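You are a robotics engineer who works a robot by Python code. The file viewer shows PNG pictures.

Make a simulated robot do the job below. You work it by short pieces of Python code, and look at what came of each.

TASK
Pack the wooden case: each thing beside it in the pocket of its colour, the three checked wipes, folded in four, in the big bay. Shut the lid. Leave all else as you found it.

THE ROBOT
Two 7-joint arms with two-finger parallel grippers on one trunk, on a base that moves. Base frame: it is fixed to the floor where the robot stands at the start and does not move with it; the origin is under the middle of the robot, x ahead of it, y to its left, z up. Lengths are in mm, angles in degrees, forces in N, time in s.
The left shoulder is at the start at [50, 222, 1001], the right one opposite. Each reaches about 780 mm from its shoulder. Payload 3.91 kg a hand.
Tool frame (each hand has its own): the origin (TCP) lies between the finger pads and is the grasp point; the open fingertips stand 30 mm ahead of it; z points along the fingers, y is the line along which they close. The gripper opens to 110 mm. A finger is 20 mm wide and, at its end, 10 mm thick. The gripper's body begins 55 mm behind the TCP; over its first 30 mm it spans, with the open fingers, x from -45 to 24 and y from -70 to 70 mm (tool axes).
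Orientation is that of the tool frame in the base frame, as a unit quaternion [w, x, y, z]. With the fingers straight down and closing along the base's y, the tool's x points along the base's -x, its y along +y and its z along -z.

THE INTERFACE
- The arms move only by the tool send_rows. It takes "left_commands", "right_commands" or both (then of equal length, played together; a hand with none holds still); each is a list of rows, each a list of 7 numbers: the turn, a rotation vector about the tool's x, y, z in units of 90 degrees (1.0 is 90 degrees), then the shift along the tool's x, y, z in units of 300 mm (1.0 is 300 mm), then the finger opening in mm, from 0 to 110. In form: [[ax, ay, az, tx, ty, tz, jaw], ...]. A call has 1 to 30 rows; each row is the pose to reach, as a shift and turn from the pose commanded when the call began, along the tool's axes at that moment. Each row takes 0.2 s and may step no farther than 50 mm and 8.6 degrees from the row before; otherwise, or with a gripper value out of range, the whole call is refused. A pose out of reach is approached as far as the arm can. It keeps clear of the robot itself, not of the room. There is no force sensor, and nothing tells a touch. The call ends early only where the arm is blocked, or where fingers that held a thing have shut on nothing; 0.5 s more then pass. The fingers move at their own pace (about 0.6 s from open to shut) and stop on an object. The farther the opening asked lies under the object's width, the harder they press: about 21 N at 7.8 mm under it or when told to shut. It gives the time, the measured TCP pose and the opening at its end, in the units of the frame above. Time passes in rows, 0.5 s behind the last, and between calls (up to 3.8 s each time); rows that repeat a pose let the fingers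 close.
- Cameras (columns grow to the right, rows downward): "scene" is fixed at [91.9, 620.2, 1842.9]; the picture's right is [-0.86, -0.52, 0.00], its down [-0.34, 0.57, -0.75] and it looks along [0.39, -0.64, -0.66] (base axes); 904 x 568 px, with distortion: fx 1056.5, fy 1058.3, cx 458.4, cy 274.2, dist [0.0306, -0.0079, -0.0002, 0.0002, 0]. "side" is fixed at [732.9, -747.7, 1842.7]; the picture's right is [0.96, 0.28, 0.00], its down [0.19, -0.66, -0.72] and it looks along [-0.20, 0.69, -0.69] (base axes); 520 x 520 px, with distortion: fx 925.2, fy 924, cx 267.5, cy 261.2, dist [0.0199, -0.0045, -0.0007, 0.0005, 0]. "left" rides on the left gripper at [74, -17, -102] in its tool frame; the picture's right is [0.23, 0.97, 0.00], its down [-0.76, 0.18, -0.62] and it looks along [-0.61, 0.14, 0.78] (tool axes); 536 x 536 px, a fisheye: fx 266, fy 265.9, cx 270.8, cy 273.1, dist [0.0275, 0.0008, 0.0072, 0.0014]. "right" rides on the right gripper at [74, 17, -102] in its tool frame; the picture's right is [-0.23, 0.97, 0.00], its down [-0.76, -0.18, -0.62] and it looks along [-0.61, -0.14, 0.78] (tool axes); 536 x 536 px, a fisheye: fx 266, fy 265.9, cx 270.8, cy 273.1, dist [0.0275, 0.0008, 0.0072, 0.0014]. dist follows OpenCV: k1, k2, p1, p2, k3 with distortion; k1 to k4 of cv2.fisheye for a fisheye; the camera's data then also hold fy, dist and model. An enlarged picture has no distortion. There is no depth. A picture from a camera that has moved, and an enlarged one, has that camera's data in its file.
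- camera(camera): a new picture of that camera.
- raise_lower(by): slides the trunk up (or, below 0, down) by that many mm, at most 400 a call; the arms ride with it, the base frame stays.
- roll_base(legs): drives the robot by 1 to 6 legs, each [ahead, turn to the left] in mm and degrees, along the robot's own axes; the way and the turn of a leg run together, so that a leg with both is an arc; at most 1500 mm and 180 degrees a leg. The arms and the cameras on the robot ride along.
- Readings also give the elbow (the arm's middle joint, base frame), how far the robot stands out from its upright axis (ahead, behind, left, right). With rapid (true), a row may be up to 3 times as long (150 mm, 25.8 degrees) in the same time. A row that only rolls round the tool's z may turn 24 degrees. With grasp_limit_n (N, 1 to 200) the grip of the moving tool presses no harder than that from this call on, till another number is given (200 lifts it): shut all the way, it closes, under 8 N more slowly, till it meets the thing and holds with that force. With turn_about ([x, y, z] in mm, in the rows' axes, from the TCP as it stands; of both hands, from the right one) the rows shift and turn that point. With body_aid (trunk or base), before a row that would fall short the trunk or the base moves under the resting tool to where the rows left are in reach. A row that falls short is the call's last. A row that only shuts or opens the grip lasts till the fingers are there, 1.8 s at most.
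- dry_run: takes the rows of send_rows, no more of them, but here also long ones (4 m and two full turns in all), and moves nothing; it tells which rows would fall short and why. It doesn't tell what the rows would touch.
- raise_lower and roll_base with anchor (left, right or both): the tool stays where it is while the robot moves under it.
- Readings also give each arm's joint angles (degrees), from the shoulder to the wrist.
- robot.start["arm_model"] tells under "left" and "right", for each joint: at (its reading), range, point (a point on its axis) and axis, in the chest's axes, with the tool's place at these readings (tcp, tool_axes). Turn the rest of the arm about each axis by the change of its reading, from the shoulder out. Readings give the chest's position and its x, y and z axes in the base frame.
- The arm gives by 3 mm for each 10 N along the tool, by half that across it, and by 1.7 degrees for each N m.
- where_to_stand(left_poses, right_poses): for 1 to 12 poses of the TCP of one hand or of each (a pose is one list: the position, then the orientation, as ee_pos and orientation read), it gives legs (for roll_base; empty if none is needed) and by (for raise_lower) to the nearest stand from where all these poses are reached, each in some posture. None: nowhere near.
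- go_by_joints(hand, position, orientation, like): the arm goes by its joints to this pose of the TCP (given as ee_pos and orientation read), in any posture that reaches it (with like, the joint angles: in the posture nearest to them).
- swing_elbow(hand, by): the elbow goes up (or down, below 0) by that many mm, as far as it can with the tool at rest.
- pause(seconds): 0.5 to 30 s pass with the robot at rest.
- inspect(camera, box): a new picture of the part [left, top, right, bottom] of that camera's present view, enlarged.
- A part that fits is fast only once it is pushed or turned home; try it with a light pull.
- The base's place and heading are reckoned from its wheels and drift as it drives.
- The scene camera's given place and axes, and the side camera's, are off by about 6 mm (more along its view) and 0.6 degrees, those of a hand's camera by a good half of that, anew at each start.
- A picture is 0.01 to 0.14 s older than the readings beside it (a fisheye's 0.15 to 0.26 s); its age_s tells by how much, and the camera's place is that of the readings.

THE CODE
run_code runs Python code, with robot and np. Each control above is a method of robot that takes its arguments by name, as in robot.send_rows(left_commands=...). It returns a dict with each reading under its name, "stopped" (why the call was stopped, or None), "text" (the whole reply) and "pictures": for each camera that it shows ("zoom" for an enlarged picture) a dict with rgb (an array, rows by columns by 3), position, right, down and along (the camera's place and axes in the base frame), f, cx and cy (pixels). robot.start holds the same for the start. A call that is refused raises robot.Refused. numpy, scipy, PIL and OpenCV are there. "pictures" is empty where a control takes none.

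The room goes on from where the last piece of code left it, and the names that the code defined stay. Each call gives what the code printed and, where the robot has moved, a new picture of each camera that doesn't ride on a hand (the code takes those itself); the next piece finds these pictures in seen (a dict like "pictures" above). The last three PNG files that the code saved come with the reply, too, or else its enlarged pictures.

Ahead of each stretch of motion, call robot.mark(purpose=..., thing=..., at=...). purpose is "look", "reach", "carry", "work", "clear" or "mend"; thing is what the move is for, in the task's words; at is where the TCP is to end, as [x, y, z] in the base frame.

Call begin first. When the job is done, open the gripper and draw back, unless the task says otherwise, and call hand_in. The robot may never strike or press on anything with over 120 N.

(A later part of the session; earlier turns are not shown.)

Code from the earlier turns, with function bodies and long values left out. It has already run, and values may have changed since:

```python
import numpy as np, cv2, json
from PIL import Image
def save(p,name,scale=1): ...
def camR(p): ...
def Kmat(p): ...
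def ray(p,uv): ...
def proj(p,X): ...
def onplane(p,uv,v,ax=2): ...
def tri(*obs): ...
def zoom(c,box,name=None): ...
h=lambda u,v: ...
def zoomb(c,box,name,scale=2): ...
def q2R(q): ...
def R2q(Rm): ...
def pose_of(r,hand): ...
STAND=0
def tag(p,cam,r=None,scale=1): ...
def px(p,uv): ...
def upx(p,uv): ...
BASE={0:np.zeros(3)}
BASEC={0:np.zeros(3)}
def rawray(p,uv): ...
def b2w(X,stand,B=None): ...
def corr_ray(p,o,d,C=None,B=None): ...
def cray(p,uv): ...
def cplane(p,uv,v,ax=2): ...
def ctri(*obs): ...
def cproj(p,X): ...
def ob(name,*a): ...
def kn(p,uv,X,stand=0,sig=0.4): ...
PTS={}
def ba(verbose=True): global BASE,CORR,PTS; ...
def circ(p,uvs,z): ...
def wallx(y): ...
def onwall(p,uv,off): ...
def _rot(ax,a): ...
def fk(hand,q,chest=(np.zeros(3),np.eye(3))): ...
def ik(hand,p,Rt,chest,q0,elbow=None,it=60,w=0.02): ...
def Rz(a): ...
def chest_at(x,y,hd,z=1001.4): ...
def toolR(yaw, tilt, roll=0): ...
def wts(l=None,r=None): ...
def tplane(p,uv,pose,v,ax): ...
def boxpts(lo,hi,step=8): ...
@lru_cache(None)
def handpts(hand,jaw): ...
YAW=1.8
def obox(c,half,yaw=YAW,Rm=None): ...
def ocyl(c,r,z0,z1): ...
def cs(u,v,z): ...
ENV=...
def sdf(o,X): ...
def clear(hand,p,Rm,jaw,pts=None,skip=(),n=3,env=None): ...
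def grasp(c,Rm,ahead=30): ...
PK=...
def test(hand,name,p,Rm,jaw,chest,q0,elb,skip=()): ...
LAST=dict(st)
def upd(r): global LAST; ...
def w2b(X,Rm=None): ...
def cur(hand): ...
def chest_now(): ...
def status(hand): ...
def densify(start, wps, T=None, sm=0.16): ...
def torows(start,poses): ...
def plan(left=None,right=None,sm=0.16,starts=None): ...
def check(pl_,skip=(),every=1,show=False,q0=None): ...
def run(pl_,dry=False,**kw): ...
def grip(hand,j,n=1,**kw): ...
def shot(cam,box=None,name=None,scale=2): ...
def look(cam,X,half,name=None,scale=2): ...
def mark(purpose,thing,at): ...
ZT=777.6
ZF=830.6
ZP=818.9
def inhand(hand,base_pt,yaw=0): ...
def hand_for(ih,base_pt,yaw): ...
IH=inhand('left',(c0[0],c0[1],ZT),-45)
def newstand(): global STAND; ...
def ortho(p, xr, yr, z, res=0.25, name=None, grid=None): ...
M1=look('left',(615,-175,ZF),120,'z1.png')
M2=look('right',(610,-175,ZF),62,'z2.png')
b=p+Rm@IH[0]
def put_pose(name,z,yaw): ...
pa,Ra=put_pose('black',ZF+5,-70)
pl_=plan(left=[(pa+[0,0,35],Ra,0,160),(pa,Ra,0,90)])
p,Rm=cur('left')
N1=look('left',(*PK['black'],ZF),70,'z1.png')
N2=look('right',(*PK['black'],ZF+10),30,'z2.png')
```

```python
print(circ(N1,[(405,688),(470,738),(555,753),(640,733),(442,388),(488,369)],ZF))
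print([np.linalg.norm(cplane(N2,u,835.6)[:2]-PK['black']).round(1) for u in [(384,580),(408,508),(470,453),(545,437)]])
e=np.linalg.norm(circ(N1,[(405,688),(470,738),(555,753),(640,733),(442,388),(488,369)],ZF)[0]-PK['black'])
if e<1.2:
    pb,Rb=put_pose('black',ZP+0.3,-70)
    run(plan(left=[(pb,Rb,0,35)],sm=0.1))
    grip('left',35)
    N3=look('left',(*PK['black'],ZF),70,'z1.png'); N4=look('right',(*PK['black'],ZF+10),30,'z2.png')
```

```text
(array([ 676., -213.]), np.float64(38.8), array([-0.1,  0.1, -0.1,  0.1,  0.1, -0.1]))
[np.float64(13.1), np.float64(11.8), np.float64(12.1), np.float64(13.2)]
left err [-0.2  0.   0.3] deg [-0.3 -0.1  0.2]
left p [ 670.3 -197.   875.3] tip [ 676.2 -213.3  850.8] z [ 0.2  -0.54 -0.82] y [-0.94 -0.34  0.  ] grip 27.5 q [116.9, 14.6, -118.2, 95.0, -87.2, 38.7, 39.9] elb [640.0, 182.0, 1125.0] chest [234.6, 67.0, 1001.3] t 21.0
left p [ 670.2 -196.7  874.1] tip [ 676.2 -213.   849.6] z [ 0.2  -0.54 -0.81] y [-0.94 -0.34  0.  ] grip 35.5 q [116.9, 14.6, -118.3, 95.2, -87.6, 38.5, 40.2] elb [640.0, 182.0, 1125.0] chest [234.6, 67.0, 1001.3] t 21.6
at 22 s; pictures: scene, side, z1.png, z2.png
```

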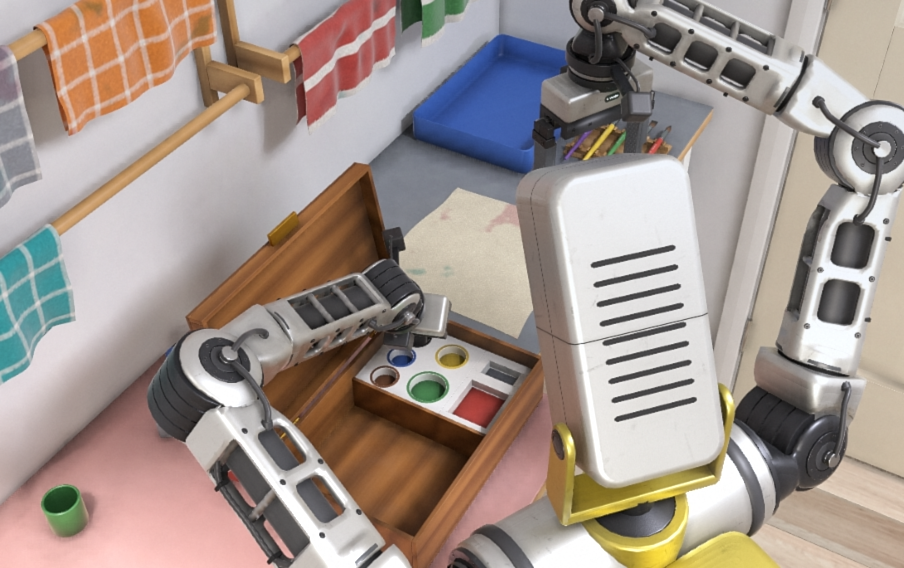

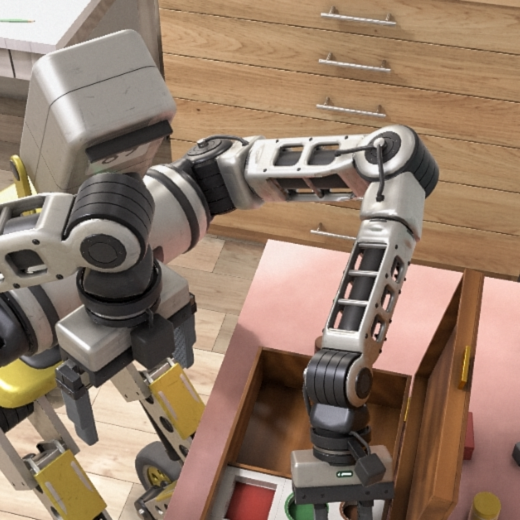

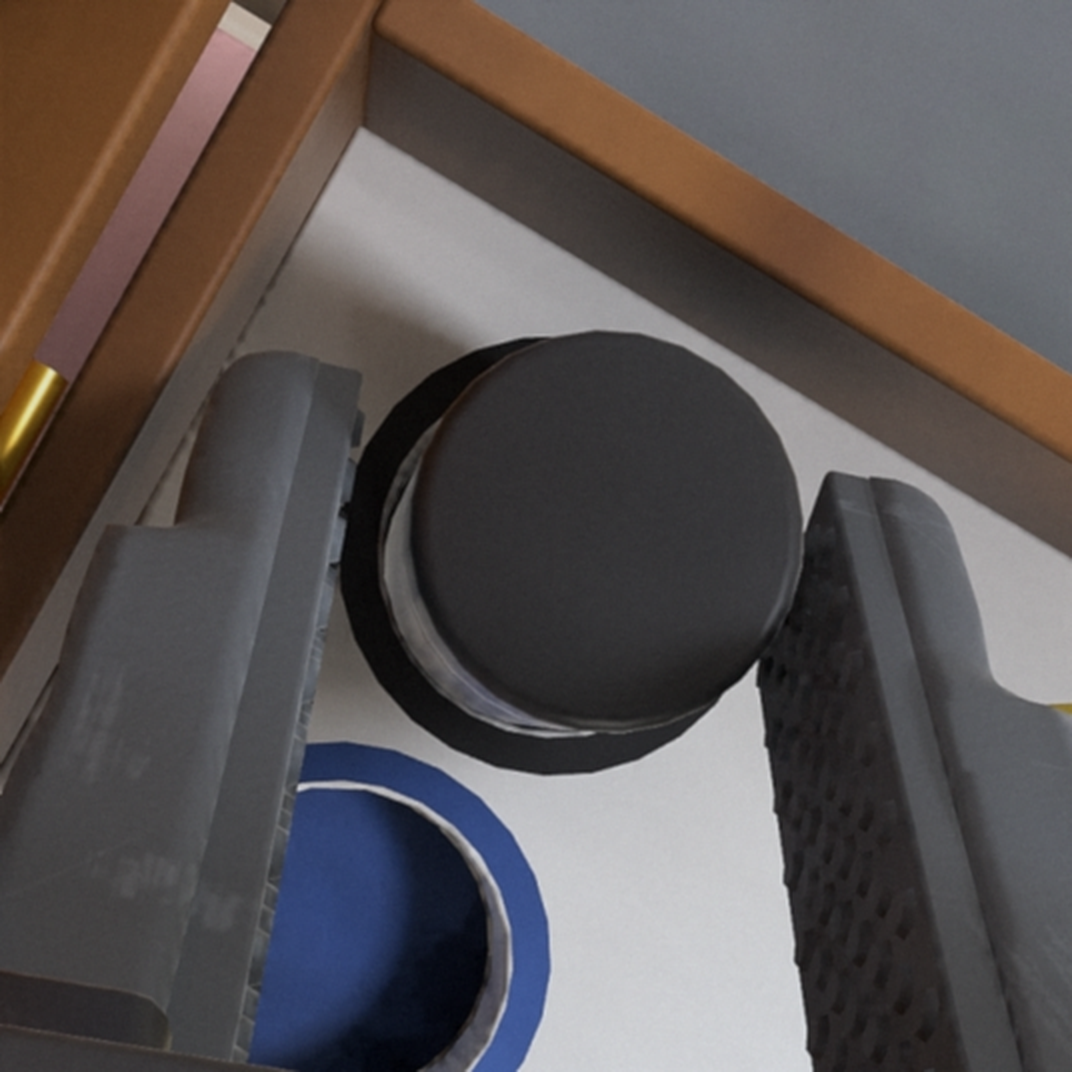

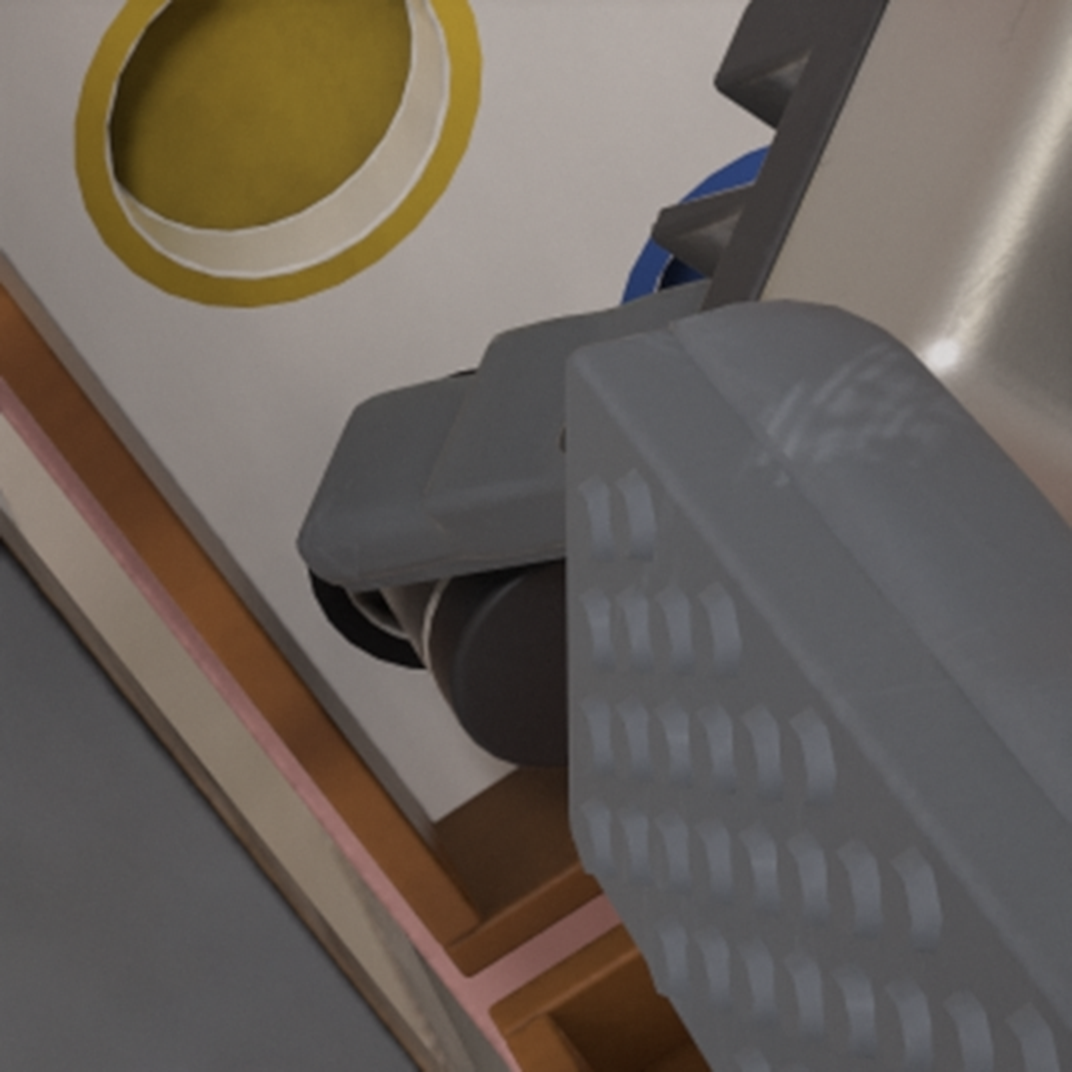

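```python
ENV['black']=ocyl(PK['black'],14,ZP,ZP+48.6)
ENV['blue']=ocyl((939,-25),14,ZT,826)
p0,R0=cur('left')
Rg=toolR(-62,52,180); pg=grasp((939,-25,811),Rg,26)
Rm1=toolR(-88,45,180)
wps=[(p0-R0[:,2]*20+[0,0,22],R0,36,110),((640,-100,925),toolR(-80,40,180),46),((655,125,915),Rm1,46),((790,150,885),toolR(-75,52,180),46),(pg-Rg[:,2]*45+[-12,22,0],Rg,46,160)]
pl_=plan(left=wps); check(pl_,show=True)
```

```text
left 0 [ 669. -194.  883.] [ 118.   15. -118.   96.  -87.   39.   40.] e0.0 [ 640.  183. 1129.] (2.7, 'fing', 'black')
left 1 [ 667. -186.  898.] [ 120.   17. -117.   98.  -85.   40.   38.] e0.0 [ 639.  194. 1137.] (8.9, 'fing', 'black')
left 2 [ 660. -165.  912.] [ 122.   22. -116.  103.  -85.   40.   36.] e0.0 [ 639.  220. 1143.] (30.2, 'fing', 'black')
left 3 [ 650. -130.  920.] [ 124.   30. -116.  111.  -85.   39.   33.] e0.0 [ 639.  263. 1143.] (41.6, 'fing', 'lidB')
left 4 [644. -90. 923.] [ 125.   39. -117.  119.  -85.   38.   27.] e0.0 [ 636.  311. 1134.] (46.5, 'fing', 'lidB')
left 5 [644. -49. 923.] [ 126.   49. -118.  125.  -83.   39.   20.] e0.0 [ 627.  359. 1118.] (45.7, 'fing', 'lidB')
left 6 [646.  -7. 921.] [ 127.   60. -119.  129.  -79.   41.   10.] e0.0 [ 611.  406. 1094.] (29.7, 'body', 'lidL')
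left 7 [649.  35. 919.] [ 128.   70. -119.  131.  -75.   45.   -2.] e0.0 [ 586.  448. 1065.] (21.1, 'body', 'lidL')
left 8 [653.  76. 917.] [ 129.   81. -119.  132.  -70.   50.  -13.] e0.0 [ 556.  481. 1034.] (26.3, 'body', 'lidL')
left 9 [664. 110. 914.] [ 130.   89. -119.  130.  -67.   55.  -23.] e0.0 [ 530.  501. 1007.] (17.0, 'fing', 'lidL')
left 10 [691. 129. 907.] [ 129.   92. -120.  126.  -65.   55.  -29.] e0.0 [521. 506. 998.] (23.3, 'fing', 'lidL')
left 11 [730. 138. 898.] [ 127.   90. -122.  119.  -63.   51.  -34.] e0.0 [ 526.  503. 1002.] (26.4, 'fing', 'lidL')
left 12 [768. 143. 890.] [ 125.   87. -124.  112.  -60.   46.  -38.] e0.0 [ 537.  496. 1010.] (26.7, 'fing', 'lidL')
left 13 [799. 136. 882.] [ 123.   82. -126.  107.  -57.   40.  -40.] e0.0 [ 555.  483. 1022.] (43.9, 'fing', 'lidL')
left 14 [824. 118. 876.] [ 120.   76. -127.  102.  -55.   35.  -38.] e0.0 [ 577.  464. 1034.] (33.7, 'cam', 'teal')
left 15 [847.  96. 869.] [ 117.   70. -127.   98.  -54.   30.  -36.] e0.0 [ 598.  441. 1045.] (16.8, 'cam', 'teal')
left 16 [870.  75. 863.] [ 115.   63. -127.   93.  -53.   26.  -34.] e0.0 [ 617.  415. 1052.] (1.6, 'cam', 'teal')
left 17 [889.  57. 858.] [ 112.   58. -127.   88.  -52.   24.  -32.] e0.0 [ 631.  392. 1055.] (5.2, 'cam', 'teal')
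left 18 [899.  48. 855.] [ 111.   56. -127.   86.  -51.   23.  -31.] e0.0 [ 638.  380. 1055.] (7.8, 'cam', 'teal')
left 19 [901.  46. 855.] [ 111.   55. -127.   85.  -51.   23.  -31.] e0.0 [ 639.  378. 1055.] (8.4, 'cam', 'teal')
left 20 rows; worst [((1.6, 'cam', 'teal'), 16), ((2.7, 'fing', 'black'), 0), ((5.2, 'cam', 'teal'), 17)] end q [ 111.   55. -127.   85.  -51.   23.  -31.]
at 22 s; pictures: none, as the robot has not moved
```

```python
ENV['grey']=obox((880,48,792),(21.5,10,14),36.5)
def tipc(c,Rm,fwd=0):
    # TCP for fingertip-end centre at c, shifted fwd mm horizontally along the pointing direction
    z=Rm[:,2]; hdir=np.array([z[0],z[1],0]); hdir/=max(np.linalg.norm(hdir),1e-9)
    return np.array(c,float)+hdir*fwd-30*z
Rg=toolR(-53.5,33,180); pg=tipc((880,48,ZT+19.7),Rg,3)
wps=[(p0-R0[:,2]*20+[0,0,22],R0,36,110),((635,-100,925),toolR(-80,38,180),46),((645,140,910),toolR(-85,38,180),56),((780,160,875),toolR(-65,36,180),62),(pg-Rg[:,2]*30+[-8,11,0],Rg,62,160)]
pl_=plan(left=wps); check(pl_,skip=('black',),show=True)
```

```text
left 0 [ 669. -194.  883.] [ 118.   15. -118.   96.  -87.   39.   40.] e0.0 [ 640.  183. 1129.] (8.1, 'fing', 'cB')
left 1 [ 666. -186.  898.] [ 120.   17. -117.   98.  -85.   41.   38.] e0.0 [ 639.  194. 1137.] (17.9, 'fing', 'cB')
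left 2 [ 659. -165.  912.] [ 122.   22. -116.  103.  -84.   41.   36.] e0.0 [ 639.  219. 1143.] (32.5, 'fing', 'cB')
left 3 [ 647. -131.  920.] [ 124.   29. -116.  111.  -84.   40.   33.] e0.0 [ 639.  258. 1145.] (43.6, 'fing', 'cB')
left 4 [639. -92. 923.] [ 126.   37. -116.  118.  -83.   40.   28.] e0.0 [ 636.  303. 1139.] (49.4, 'fing', 'cB')
left 5 [637. -50. 922.] [ 127.   47. -117.  124.  -82.   41.   22.] e0.0 [ 628.  348. 1126.] (48.4, 'fing', 'cB')
left 6 [639.  -8. 919.] [ 129.   56. -119.  129.  -80.   44.   14.] e0.0 [ 614.  393. 1107.] (39.4, 'body', 'lidL')
left 7 [641.  33. 917.] [ 131.   67. -120.  132.  -77.   48.    6.] e0.0 [ 592.  436. 1081.] (30.9, 'body', 'lidL')
left 8 [643.  75. 914.] [ 133.   77. -121.  134.  -74.   54.   -3.] e0.0 [ 564.  472. 1049.] (29.9, 'fing', 'cL')
left 9 [649. 113. 911.] [ 134.   87. -121.  134.  -72.   61.  -12.] e0.0 [ 536.  496. 1017.] (27.6, 'fing', 'lidL')
left 10 [669. 138. 904.] [ 134.   91. -121.  131.  -72.   64.  -16.] e0.0 [ 523.  505. 1001.] (37.9, 'fing', 'lidL')
left 11 [704. 148. 895.] [ 133.   90. -123.  126.  -75.   62.  -16.] e0.0 [ 527.  503. 1005.] (41.8, 'fing', 'cL')
left 12 [743. 153. 885.] [ 131.   86. -125.  119.  -77.   58.  -14.] e0.0 [ 539.  495. 1016.] (35.8, 'fing', 'lidL')
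left 13 [777. 150. 875.] [ 128.   81. -126.  113.  -78.   54.  -11.] e0.0 [ 557.  481. 1030.] (34.4, 'fing', 'lidL')
left 14 [803. 135. 866.] [ 126.   74. -128.  109.  -79.   50.   -6.] e0.0 [ 578.  460. 1047.] (35.8, 'body', 'lidL')
left 15 [825. 113. 858.] [ 123.   67. -128.  104.  -79.   46.   -1.] e0.0 [ 600.  434. 1062.] (20.8, 'fing', 'red')
left 16 [843.  95. 852.] [ 120.   61. -128.   99.  -79.   44.    4.] e0.0 [ 617.  409. 1070.] (10.3, 'cam', 'teal')
left 17 [852.  85. 848.] [ 119.   58. -128.   96.  -79.   43.    5.] e0.0 [ 625.  395. 1073.] (9.9, 'cam', 'teal')
left 18 [854.  83. 848.] [ 119.   58. -128.   96.  -79.   43.    6.] e0.0 [ 626.  392. 1074.] (11.7, 'cam', 'teal')
left 19 rows; worst [((8.1, 'fing', 'cB'), 0), ((9.9, 'cam', 'teal'), 17), ((10.3, 'cam', 'teal'), 16)] end q [ 119.   58. -128.   96.  -79.   43.    6.]
at 22 s; pictures: none, as the robot has not moved
```

```python
wps=[(p0-R0[:,2]*20+[0,0,22],R0,36,110),((635,-100,925),toolR(-80,38,180),46),((645,140,910),toolR(-85,38,180),56),((775,150,872),toolR(-65,36,180),62),(pg-Rg[:,2]*26+[-5,3,0],Rg,62,160)]
pl_=plan(left=wps); check(pl_,skip=('black',))
mark('reach','grey block',pg)
run(pl_)
O0=shot('left',None,'l.png'); O1=look('left',(880,48,800),60,'z1.png')
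```

```text
left 20 rows; worst [((8.1, 'fing', 'cB'), 0), ((11.5, 'cam', 'teal'), 16), ((16.3, 'fing', 'grey'), 19)] end q [ 117.   55. -128.   94.  -79.   42.    6.]
left err [ 0.  -0.4  1.6] deg [ 0.2  0.1 -0.3]
left p [858.7  72.7 845.9] tip [868.3  59.7 820.7] z [ 0.32 -0.44 -0.84] y [-0.81 -0.59 -0.  ] grip 60.3 q [113.4, 56.9, -121.5, 93.7, -81.4, 45.3, 6.2] elb [631.0, 389.1, 1062.0] chest [234.6, 67.0, 1001.2] t 25.9
at 26 s; pictures: scene, side, l.png, z1.png
```

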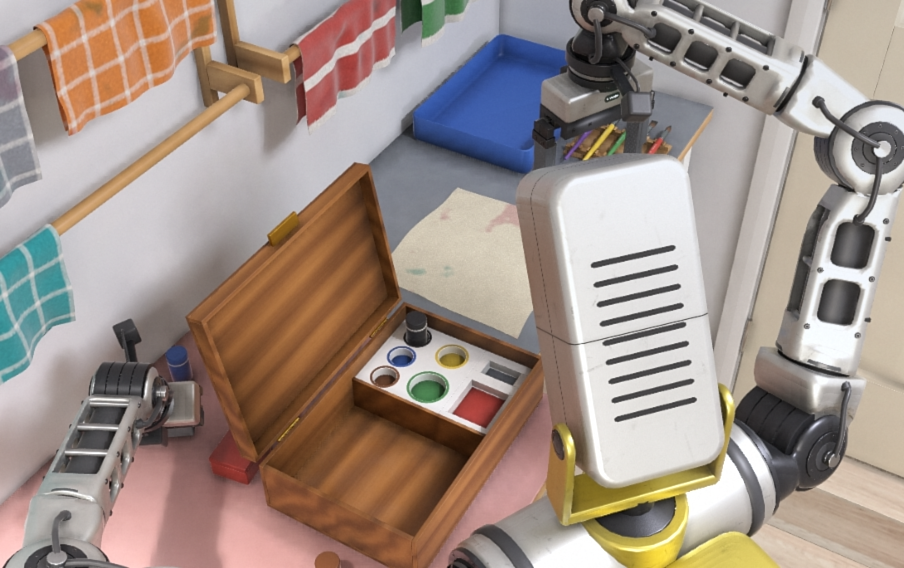

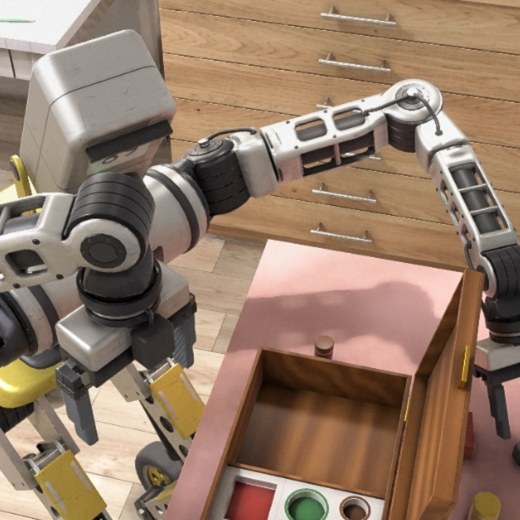

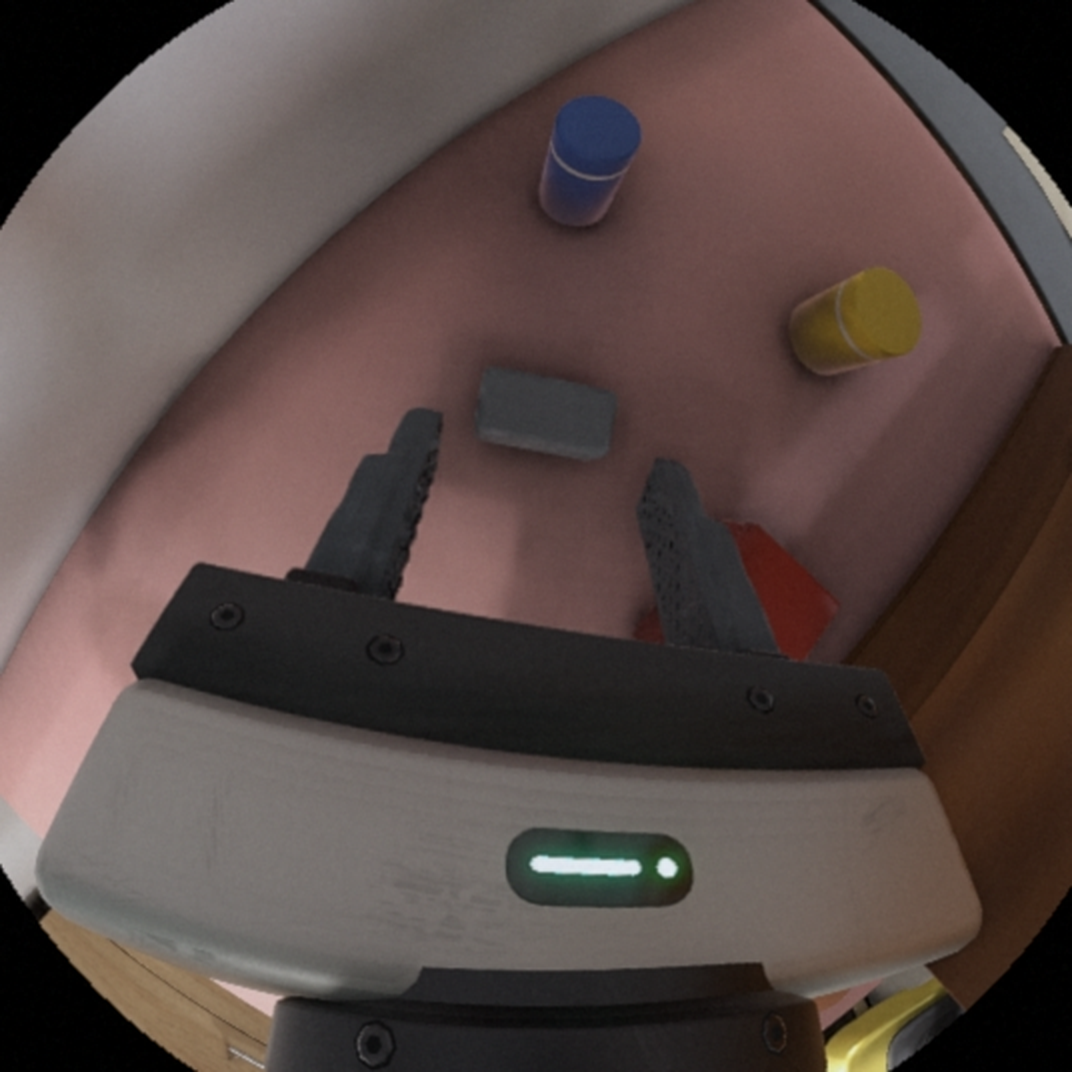

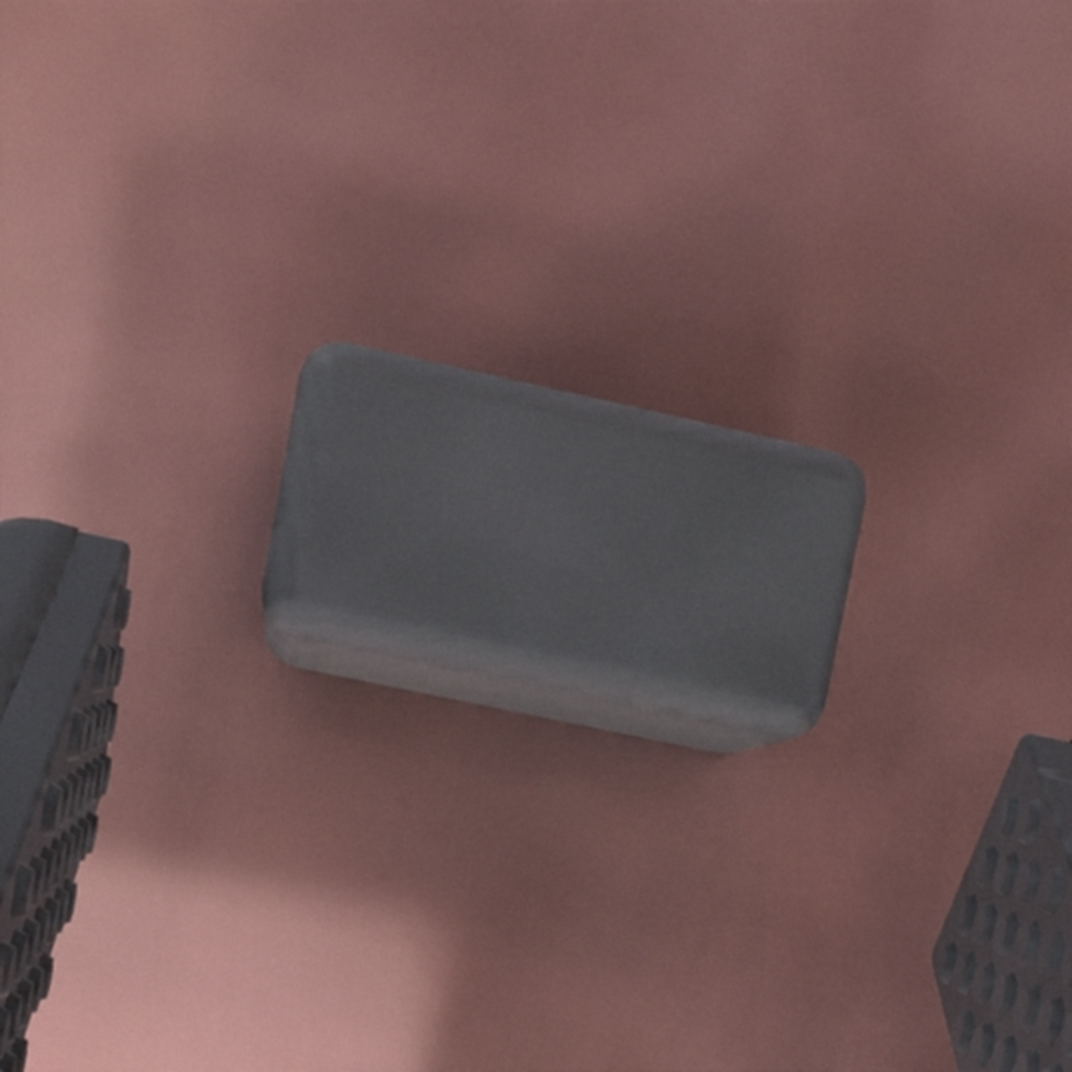

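```python
gc=np.array([cplane(O1,u,803.5) for u in [(310,336),(872,456),(817,730),(260,620)]]); print(gc,gc.mean(0))
d=gc[0]-gc[1]+gc[3]-gc[2]; print('yaw',np.degrees(np.arctan2(d[1],d[0])),np.linalg.norm(d)/2,np.linalg.norm(gc[0]-gc[3]))
print('bottom edge',cplane(O1,(295,668),ZT+1),cplane(O1,(720,753),ZT+1))
O2=look('left',(939,-25,805),50,'z1.png'); O3=look('left',(828,-69,805),50,'z2.png')
```

```text
[[904.4   49.58 803.5 ]
 [869.36  23.18 803.5 ]
 [856.71  40.38 803.5 ]
 [891.8   66.68 803.5 ]] [880.57  44.96 803.5 ]
yaw 36.920662119087375 43.86504797492493 21.24274235481235
bottom edge [888.88  65.67 778.6 ] [858.07  42.81 778.6 ]
at 26 s; pictures: z1.png, z2.png
```

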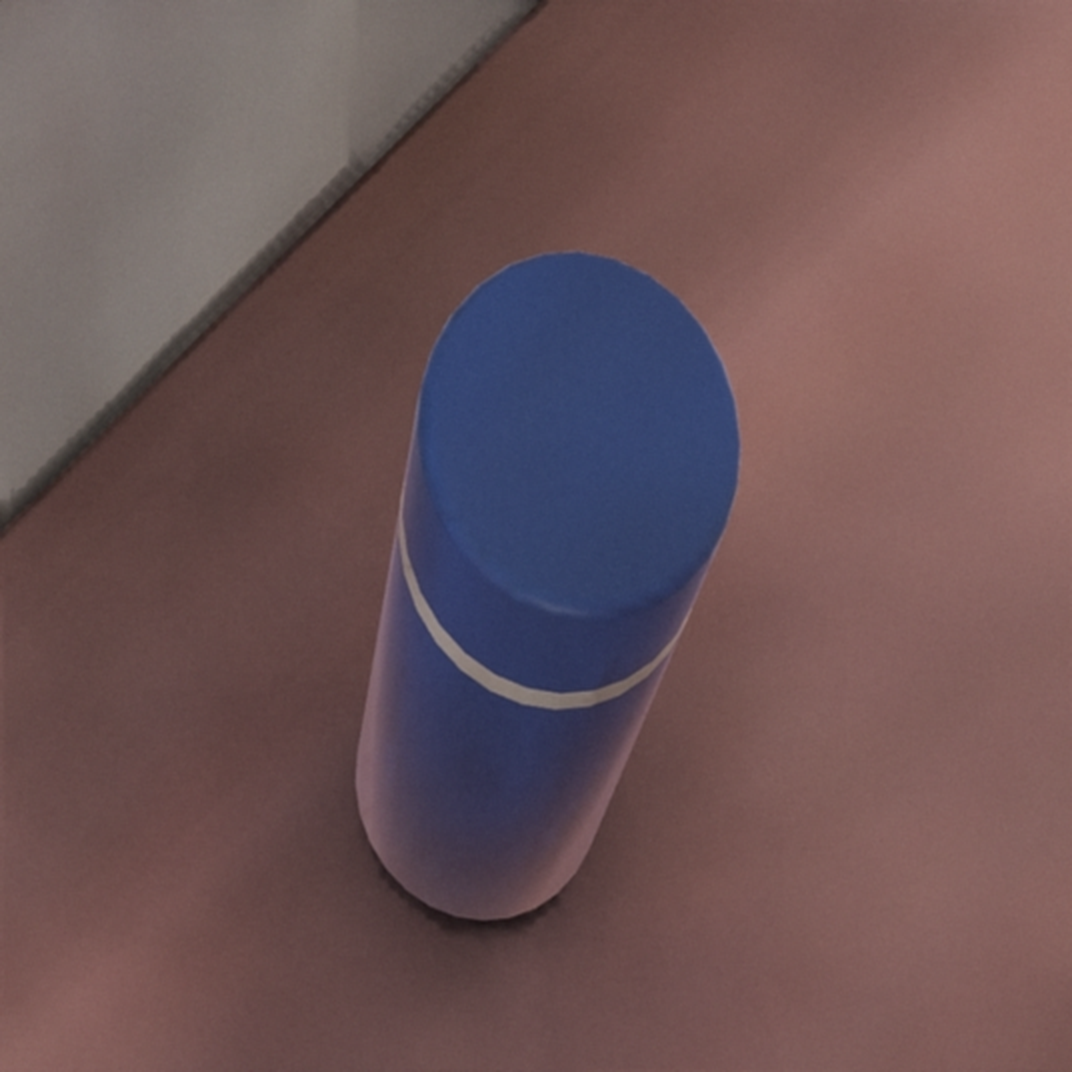

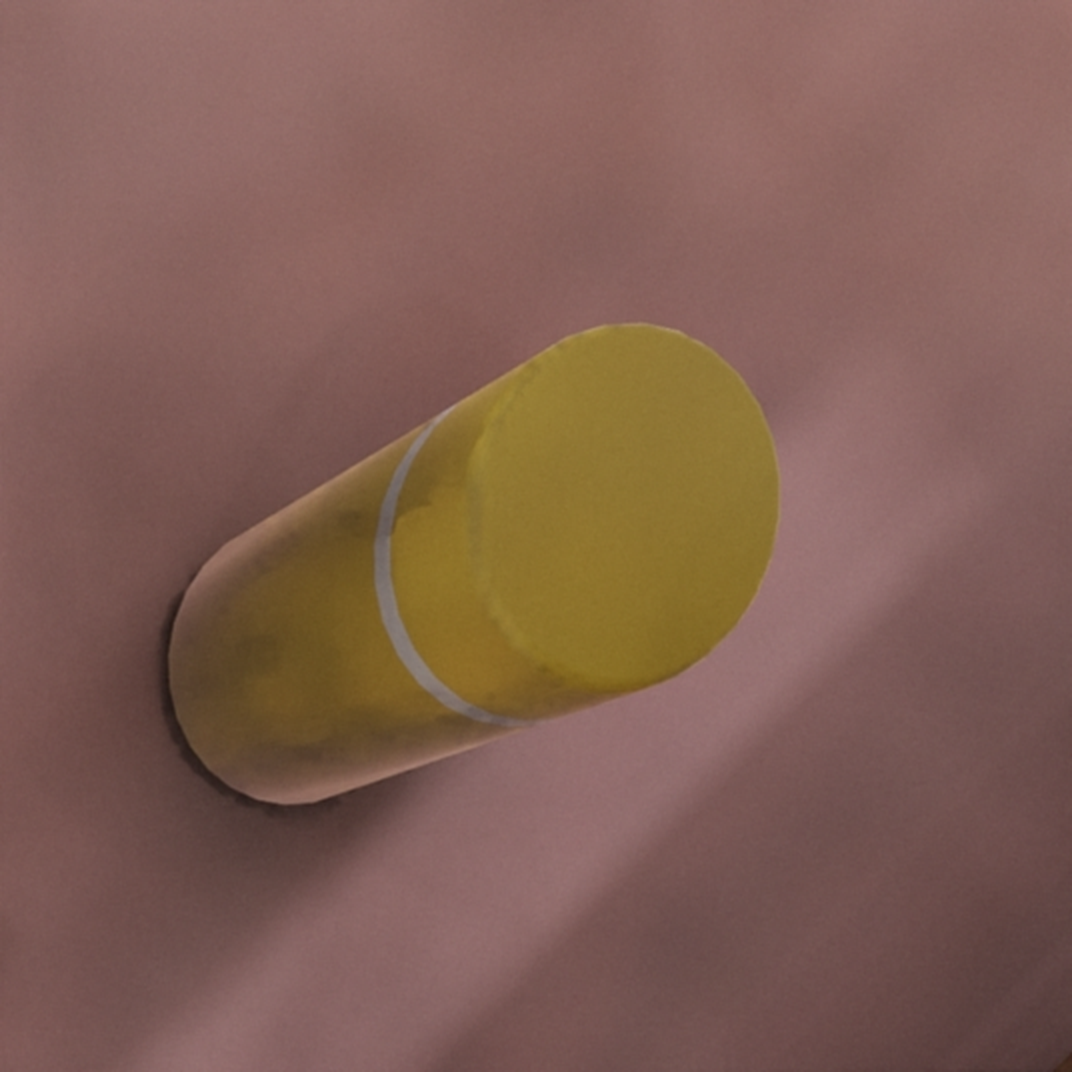

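```python
print('blue base',circ(O2,[(357,790),(385,870),(440,910),(490,919),(550,897),(582,860)],ZT+.5))
for z in (822,824,826): print('blue top',z,circ(O2,[(419,420),(470,298),(572,251),(680,300),(739,440),(690,578),(585,614),(480,568)],z))
print('yellow base',circ(O3,[(215,555),(180,610),(169,670),(200,755),(285,804),(330,797)],ZT+.5))
for z in (818,820,822): print('yellow top',z,circ(O3,[(470,500),(540,355),(635,322),(730,365),(779,490),(735,625),(620,693),(510,640)],z))
print('wall',cplane(O2,(540,5),ZT),cplane(O2,(0,535),ZT))
Rg=toolR(-53.1,33,180); pg=tipc((880.6,45.1,ZT+19.5),Rg,3)
run(plan(left=[(pg,Rg,58,60)],sm=0.1))
grip('left',0,grasp_limit_n=10)
O4=shot('left',[190,170,350,330],'z1.png')
```

```text
blue base (array([939.2, -28.2]), np.float64(28.1), array([-0.1,  0.2, -0.1, -0.1, -0. ,  0.1]))
blue top 822 (array([940.4, -30.6]), np.float64(28.5), array([ 0.1, -0.2,  0.1,  0.1, -0.1,  0.1, -0.2,  0.1]))
blue top 824 (array([939.6, -29.1]), np.float64(28.1), array([ 0.1, -0.2,  0.1,  0.1, -0.1,  0.1, -0.2,  0.1]))
blue top 826 (array([938.8, -27.7]), np.float64(27.8), array([ 0.1, -0.2,  0.1,  0.1, -0.1,  0.1, -0.2,  0.1]))
yellow base (array([828.3, -75.6]), np.float64(34.4), array([-0. , -0. ,  0.1, -0.2,  0.1, -0. ]))
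yellow top 818 (array([826.7, -80.6]), np.float64(35.1), array([-0.3,  0.1,  0.1,  0. , -0.1, -0.2,  0.3, -0. ]))
yellow top 820 (array([827.4, -78.5]), np.float64(34.7), array([-0.3,  0.1,  0.1,  0. , -0.1, -0.2,  0.3, -0. ]))
yellow top 822 (array([828. , -76.5]), np.float64(34.2), array([-0.3,  0.1,  0.1,  0. , -0.1, -0.2,  0.3, -0. ]))
wall [993.62 -87.21 777.6 ] [991.46  -4.26 777.6 ]
left err [ 0.9 -0.2 -0.2] deg [-0.1  0.1 -0.1]
left p [873.5  55.6 822.1] tip [883.2  42.5 796.9] z [ 0.33 -0.44 -0.84] y [-0.8 -0.6  0. ] grip 57.2 q [108.8, 52.5, -121.1, 88.6, -81.5, 41.7, 6.5] elb [643.0, 367.0, 1054.0] chest [234.6, 67.0, 1001.2] t 27.4
left p [873.4  55.7 822.3] tip [883.2  42.6 797.1] z [ 0.33 -0.43 -0.84] y [-0.8 -0.6  0. ] grip 42.8 q [108.8, 52.5, -121.1, 88.7, -81.7, 41.7, 6.9] elb [643.0, 367.0, 1054.0] chest [234.6, 67.0, 1001.2] t 28.7
at 29 s; pictures: scene, side, z1.png
```

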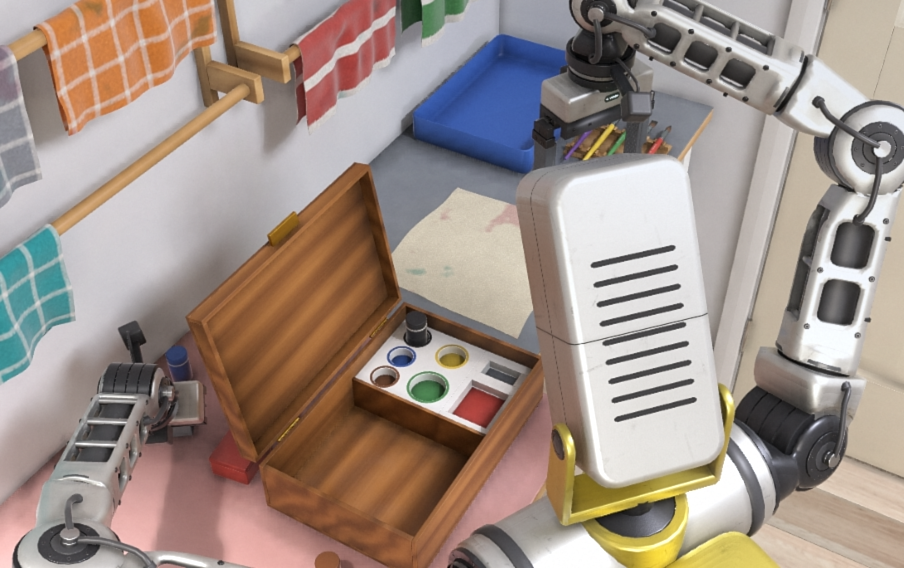

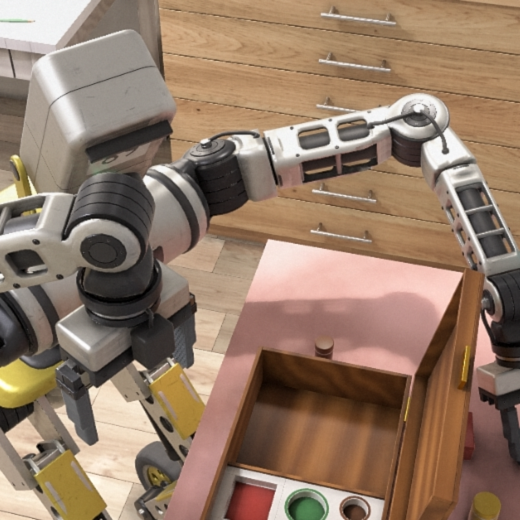

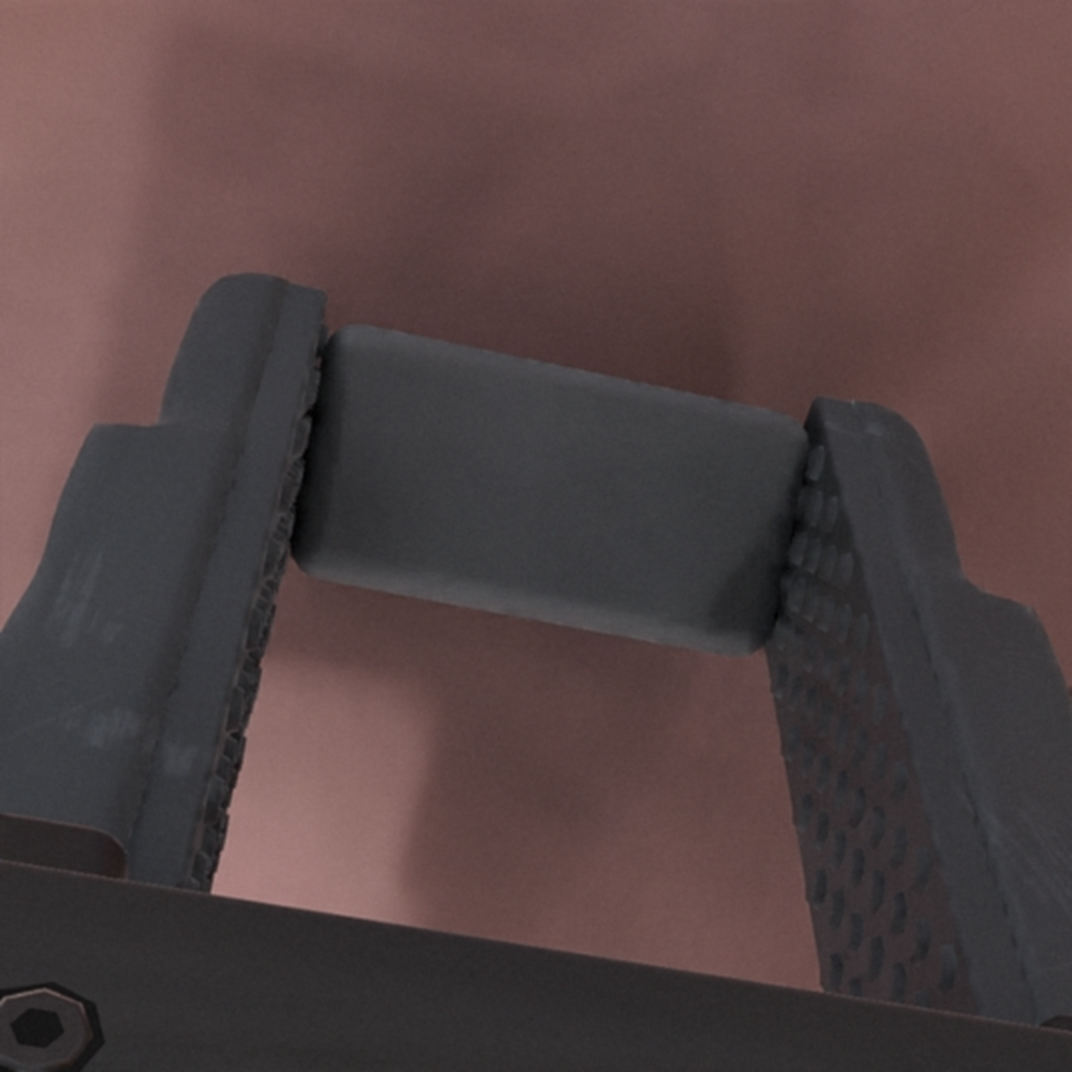

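```python
gc=np.array([cplane(O4,u,803.5) for u in [(328,318),(814,420),(769,660),(287,570)]]); c0=gc.mean(0)
d=gc[0]-gc[1]+gc[3]-gc[2]; yw=np.degrees(np.arctan2(d[1],d[0])); print(c0,yw,np.linalg.norm(d)/2,np.linalg.norm(gc[0]-gc[3]))
IH=inhand('left',(c0[0],c0[1],ZT),yw-90)
del ENV['grey']
pR,RR=cur('right'); ENV['rhand']=obox(pR+[0,0,90],(50,75,120),Rm=RR)
ENV['blue']=ocyl((939.2,-28.2),14,ZT,825.5); ENV['yellow']=ocyl((828.3,-75.6),17.2,ZT,823)
pyaw=np.degrees(np.arctan2(*(PTS['greyBR']-PTS['greyFR']+PTS['greyBL']-PTS['greyFL'])[[1,0]])); print(pyaw)
pa,Ra=put_pose('grey',ZF+4,YAW-90)
p0,R0=cur('left')
wps=[(p0+[-8,9,22],R0,0,90),((840,90,856),R0,0,180),((770,152,888),toolR(-65,33,180),0),((645,145,925),toolR(-85,33,180),0),((625,-30,932),Ra,0),(pa+[4,8,45],Ra,0),(pa,Ra,0,80)]
pl_=plan(left=wps); check(pl_)
mark('carry','grey block',put_pose('grey',ZP,YAW-90)[0])
run(pl_)
p,Rm=cur('left'); print('base',p+Rm@IH[0],PK['grey'])
N1=look('left',(*PK['grey'],ZF),70,'z1.png'); N2=look('right',(*PK['grey'],ZF+10),30,'z2.png')
```

```text
[881.03  46.22 803.5 ] 37.13866837726555 43.79735657625619 21.87477872487937
1.3540789399315503
left 22 rows; worst [((9.5, 'cam', 'teal'), 2), ((14.3, 'fing', 'cR'), 21), ((14.7, 'fing', 'cR'), 20)] end q [ 121.    9. -114.  106.  -83.   37.   35.]
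left err [ 0.1 -0.8 -1.4] deg [-0.1 -0.3 -0.1]
left p [ 547.7 -202.5  877.9] tip [ 548.2 -218.8  852.7] z [ 0.02 -0.55 -0.84] y [-1.   -0.03 -0.  ] grip 42.7 q [120.6, 9.4, -113.9, 106.3, -84.4, 37.2, 36.0] elb [623.0, 160.0, 1145.0] chest [234.6, 67.0, 1001.1] t 33.4
base [ 548.64 -214.67  833.22] [ 548.31 -213.85]
at 33 s; pictures: scene, side, z1.png, z2.png
```

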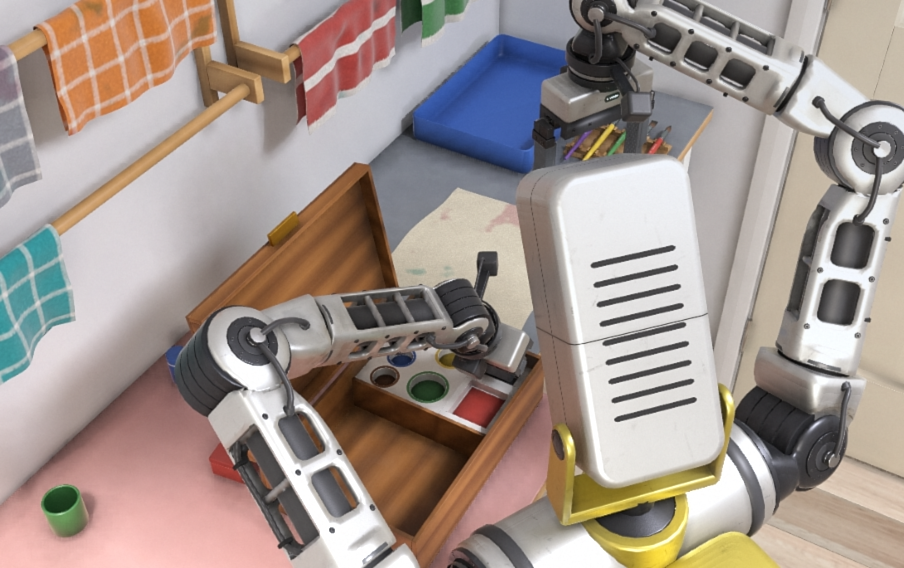

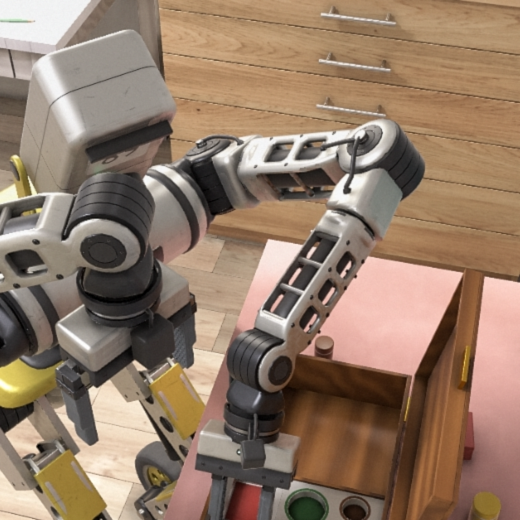

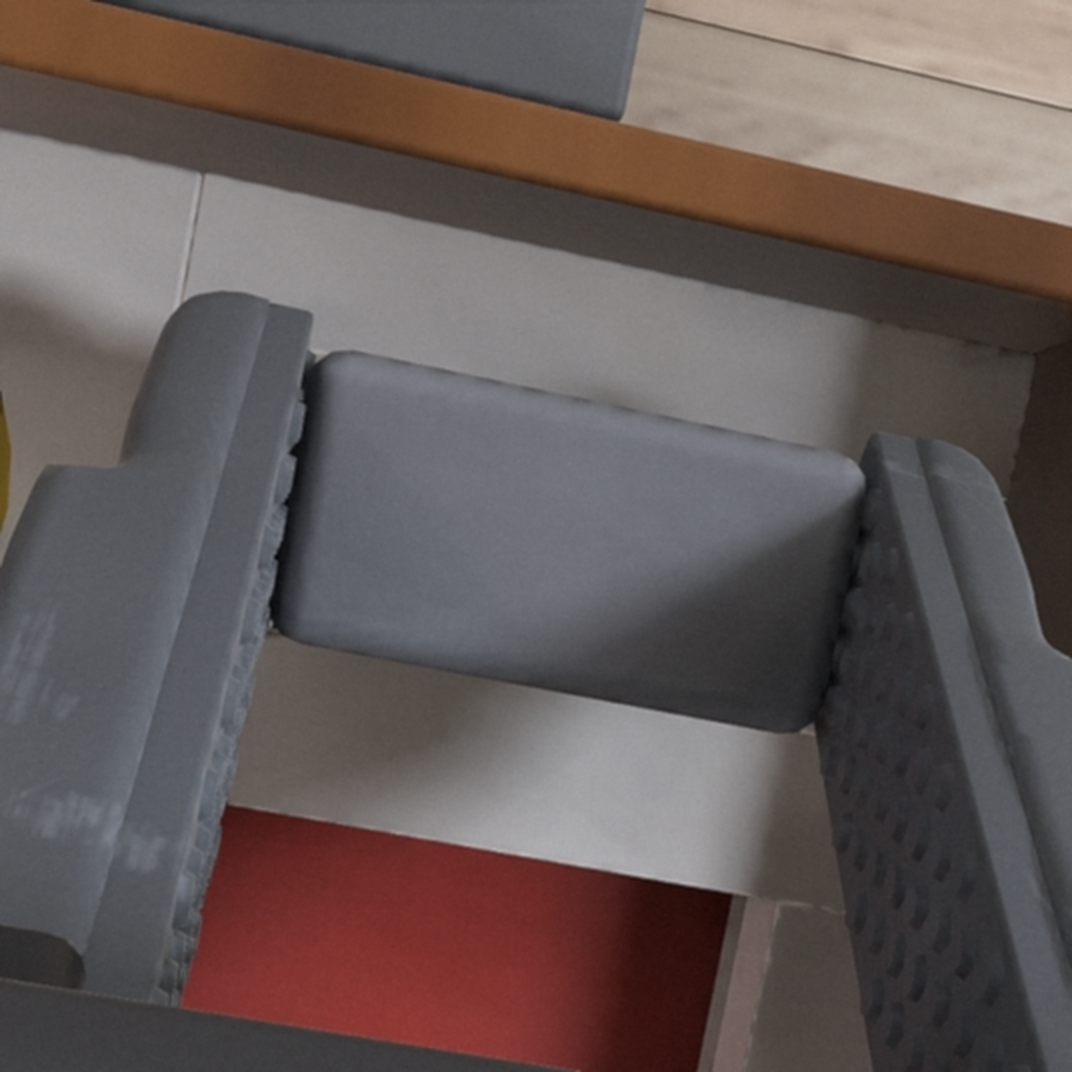

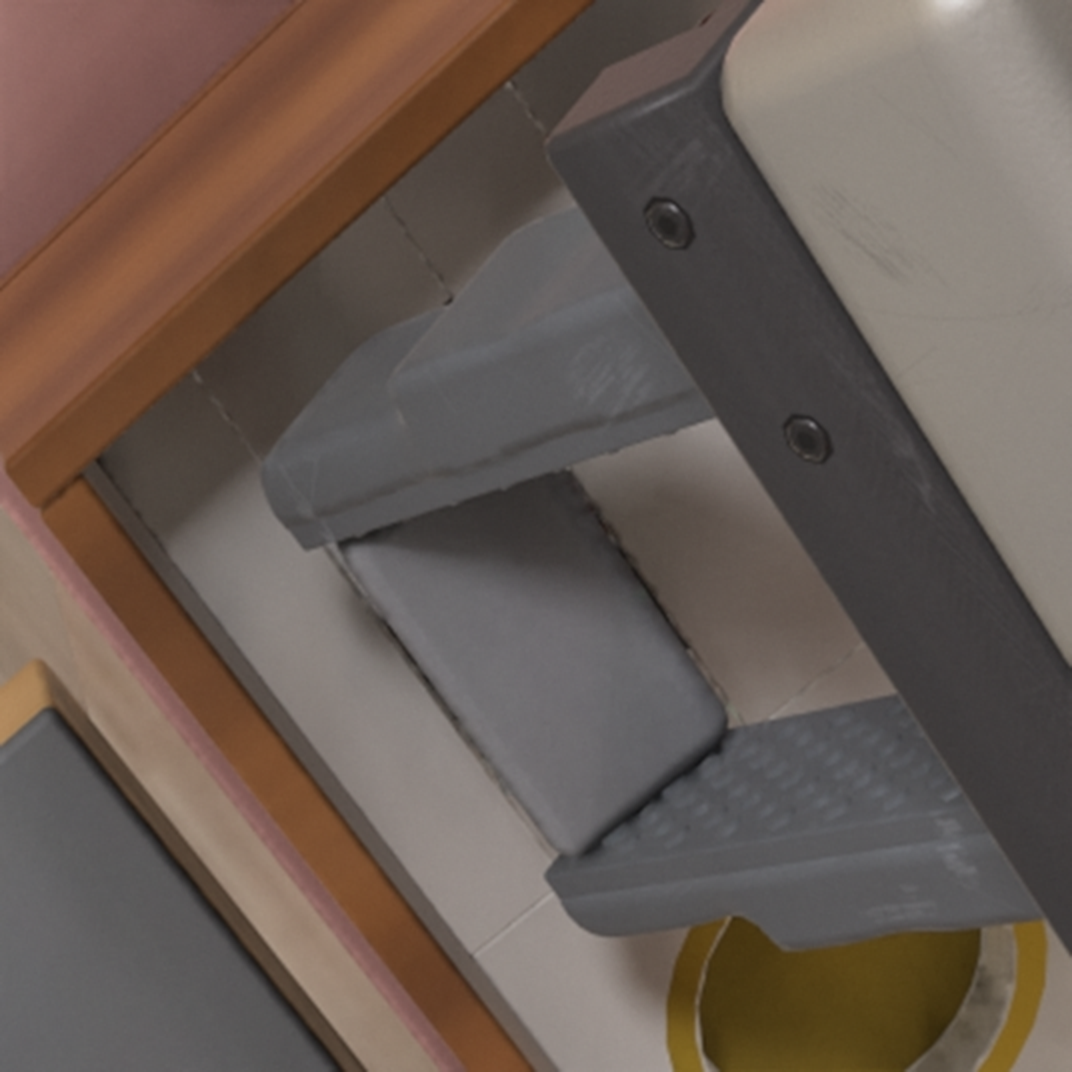

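```python
a=cplane(N1,(775,901),ZF); print(a,PTS['redFR'],cplane(N1,(228,804),ZF),PTS['redBR'],cplane(N1,(812,737),ZF),cplane(N1,(275,634),ZF),PTS['greyFL'],PTS['greyBL'])
p,Rm=cur('left'); b=p+Rm@IH[0]
gc=np.array([cplane(N1,u,b[2]+26) for u in [(316,345),(870,457),(818,737),(268,630)]]); print(gc.mean(0),b)
off=(a-PTS['redFR'])[:2]; print(off)
if np.linalg.norm(off)<1.5:
    pb,Rb=hand_for(IH,(*(PK['grey']+off*0.7),ZP+1.0),1.5-90)
    run(plan(left=[(pb+[0,0,12],Rb,0,15),(pb,Rb,0,30)],sm=0.08))
    grip('left',48)
    N3=look('left',(*PK['grey'],ZF),70,'z1.png'); N4=look('right',(*PK['grey'],ZF+10),30,'z2.png')
```

```text
[ 519.35 -187.26  830.6 ] [ 520.19 -185.57  830.53] [ 571.05 -185.88  830.6 ] [ 574.74 -184.47  830.33] [ 519.47 -203.11  830.6 ] [ 570.04 -201.86  830.6 ] [ 524.48 -202.13  830.83] [ 571.41 -201.06  830.2 ]
[ 548.71 -214.45  859.22] [ 548.64 -214.67  833.22]
[-0.83 -1.69]
at 33 s; pictures: none, as the robot has not moved
```

```python
pb,Rb=hand_for(IH,(547.9,-214.8,ZP+1.0),1.5-90)
run(plan(left=[(pb+[0,0,12],Rb,0,15),(pb,Rb,0,30)],sm=0.08))
p,Rm=cur('left'); b=p+Rm@IH[0]; print(b)
if b[2]<ZP+3: grip('left',48)
N3=look('left',(*PK['grey'],ZF),70,'z1.png'); N4=look('right',(*PK['grey'],ZF+10),30,'z2.png')
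```

```text
left err [-0.  -0.   0.6] deg [0.1 0.4 0.2]
left p [ 547.2 -202.7  865.2] tip [ 547.4 -218.9  840. ] z [ 0.01 -0.54 -0.84] y [-1.   -0.03  0.01] grip 42.7 q [119.2, 8.9, -114.9, 106.2, -86.0, 36.0, 37.0] elb [626.0, 156.0, 1139.0] chest [234.6, 67.0, 1001.1] t 34.4
[ 547.61 -214.75  820.48]
left p [ 547.  -202.6  865.1] tip [ 547.2 -218.8  839.9] z [ 0.01 -0.54 -0.84] y [-1.   -0.03  0.01] grip 47.7 q [119.2, 8.9, -114.9, 106.2, -86.0, 36.0, 37.0] elb [626.0, 156.0, 1139.0] chest [234.6, 67.0, 1001.1] t 35.0
at 35 s; pictures: scene, side, z1.png, z2.png
```

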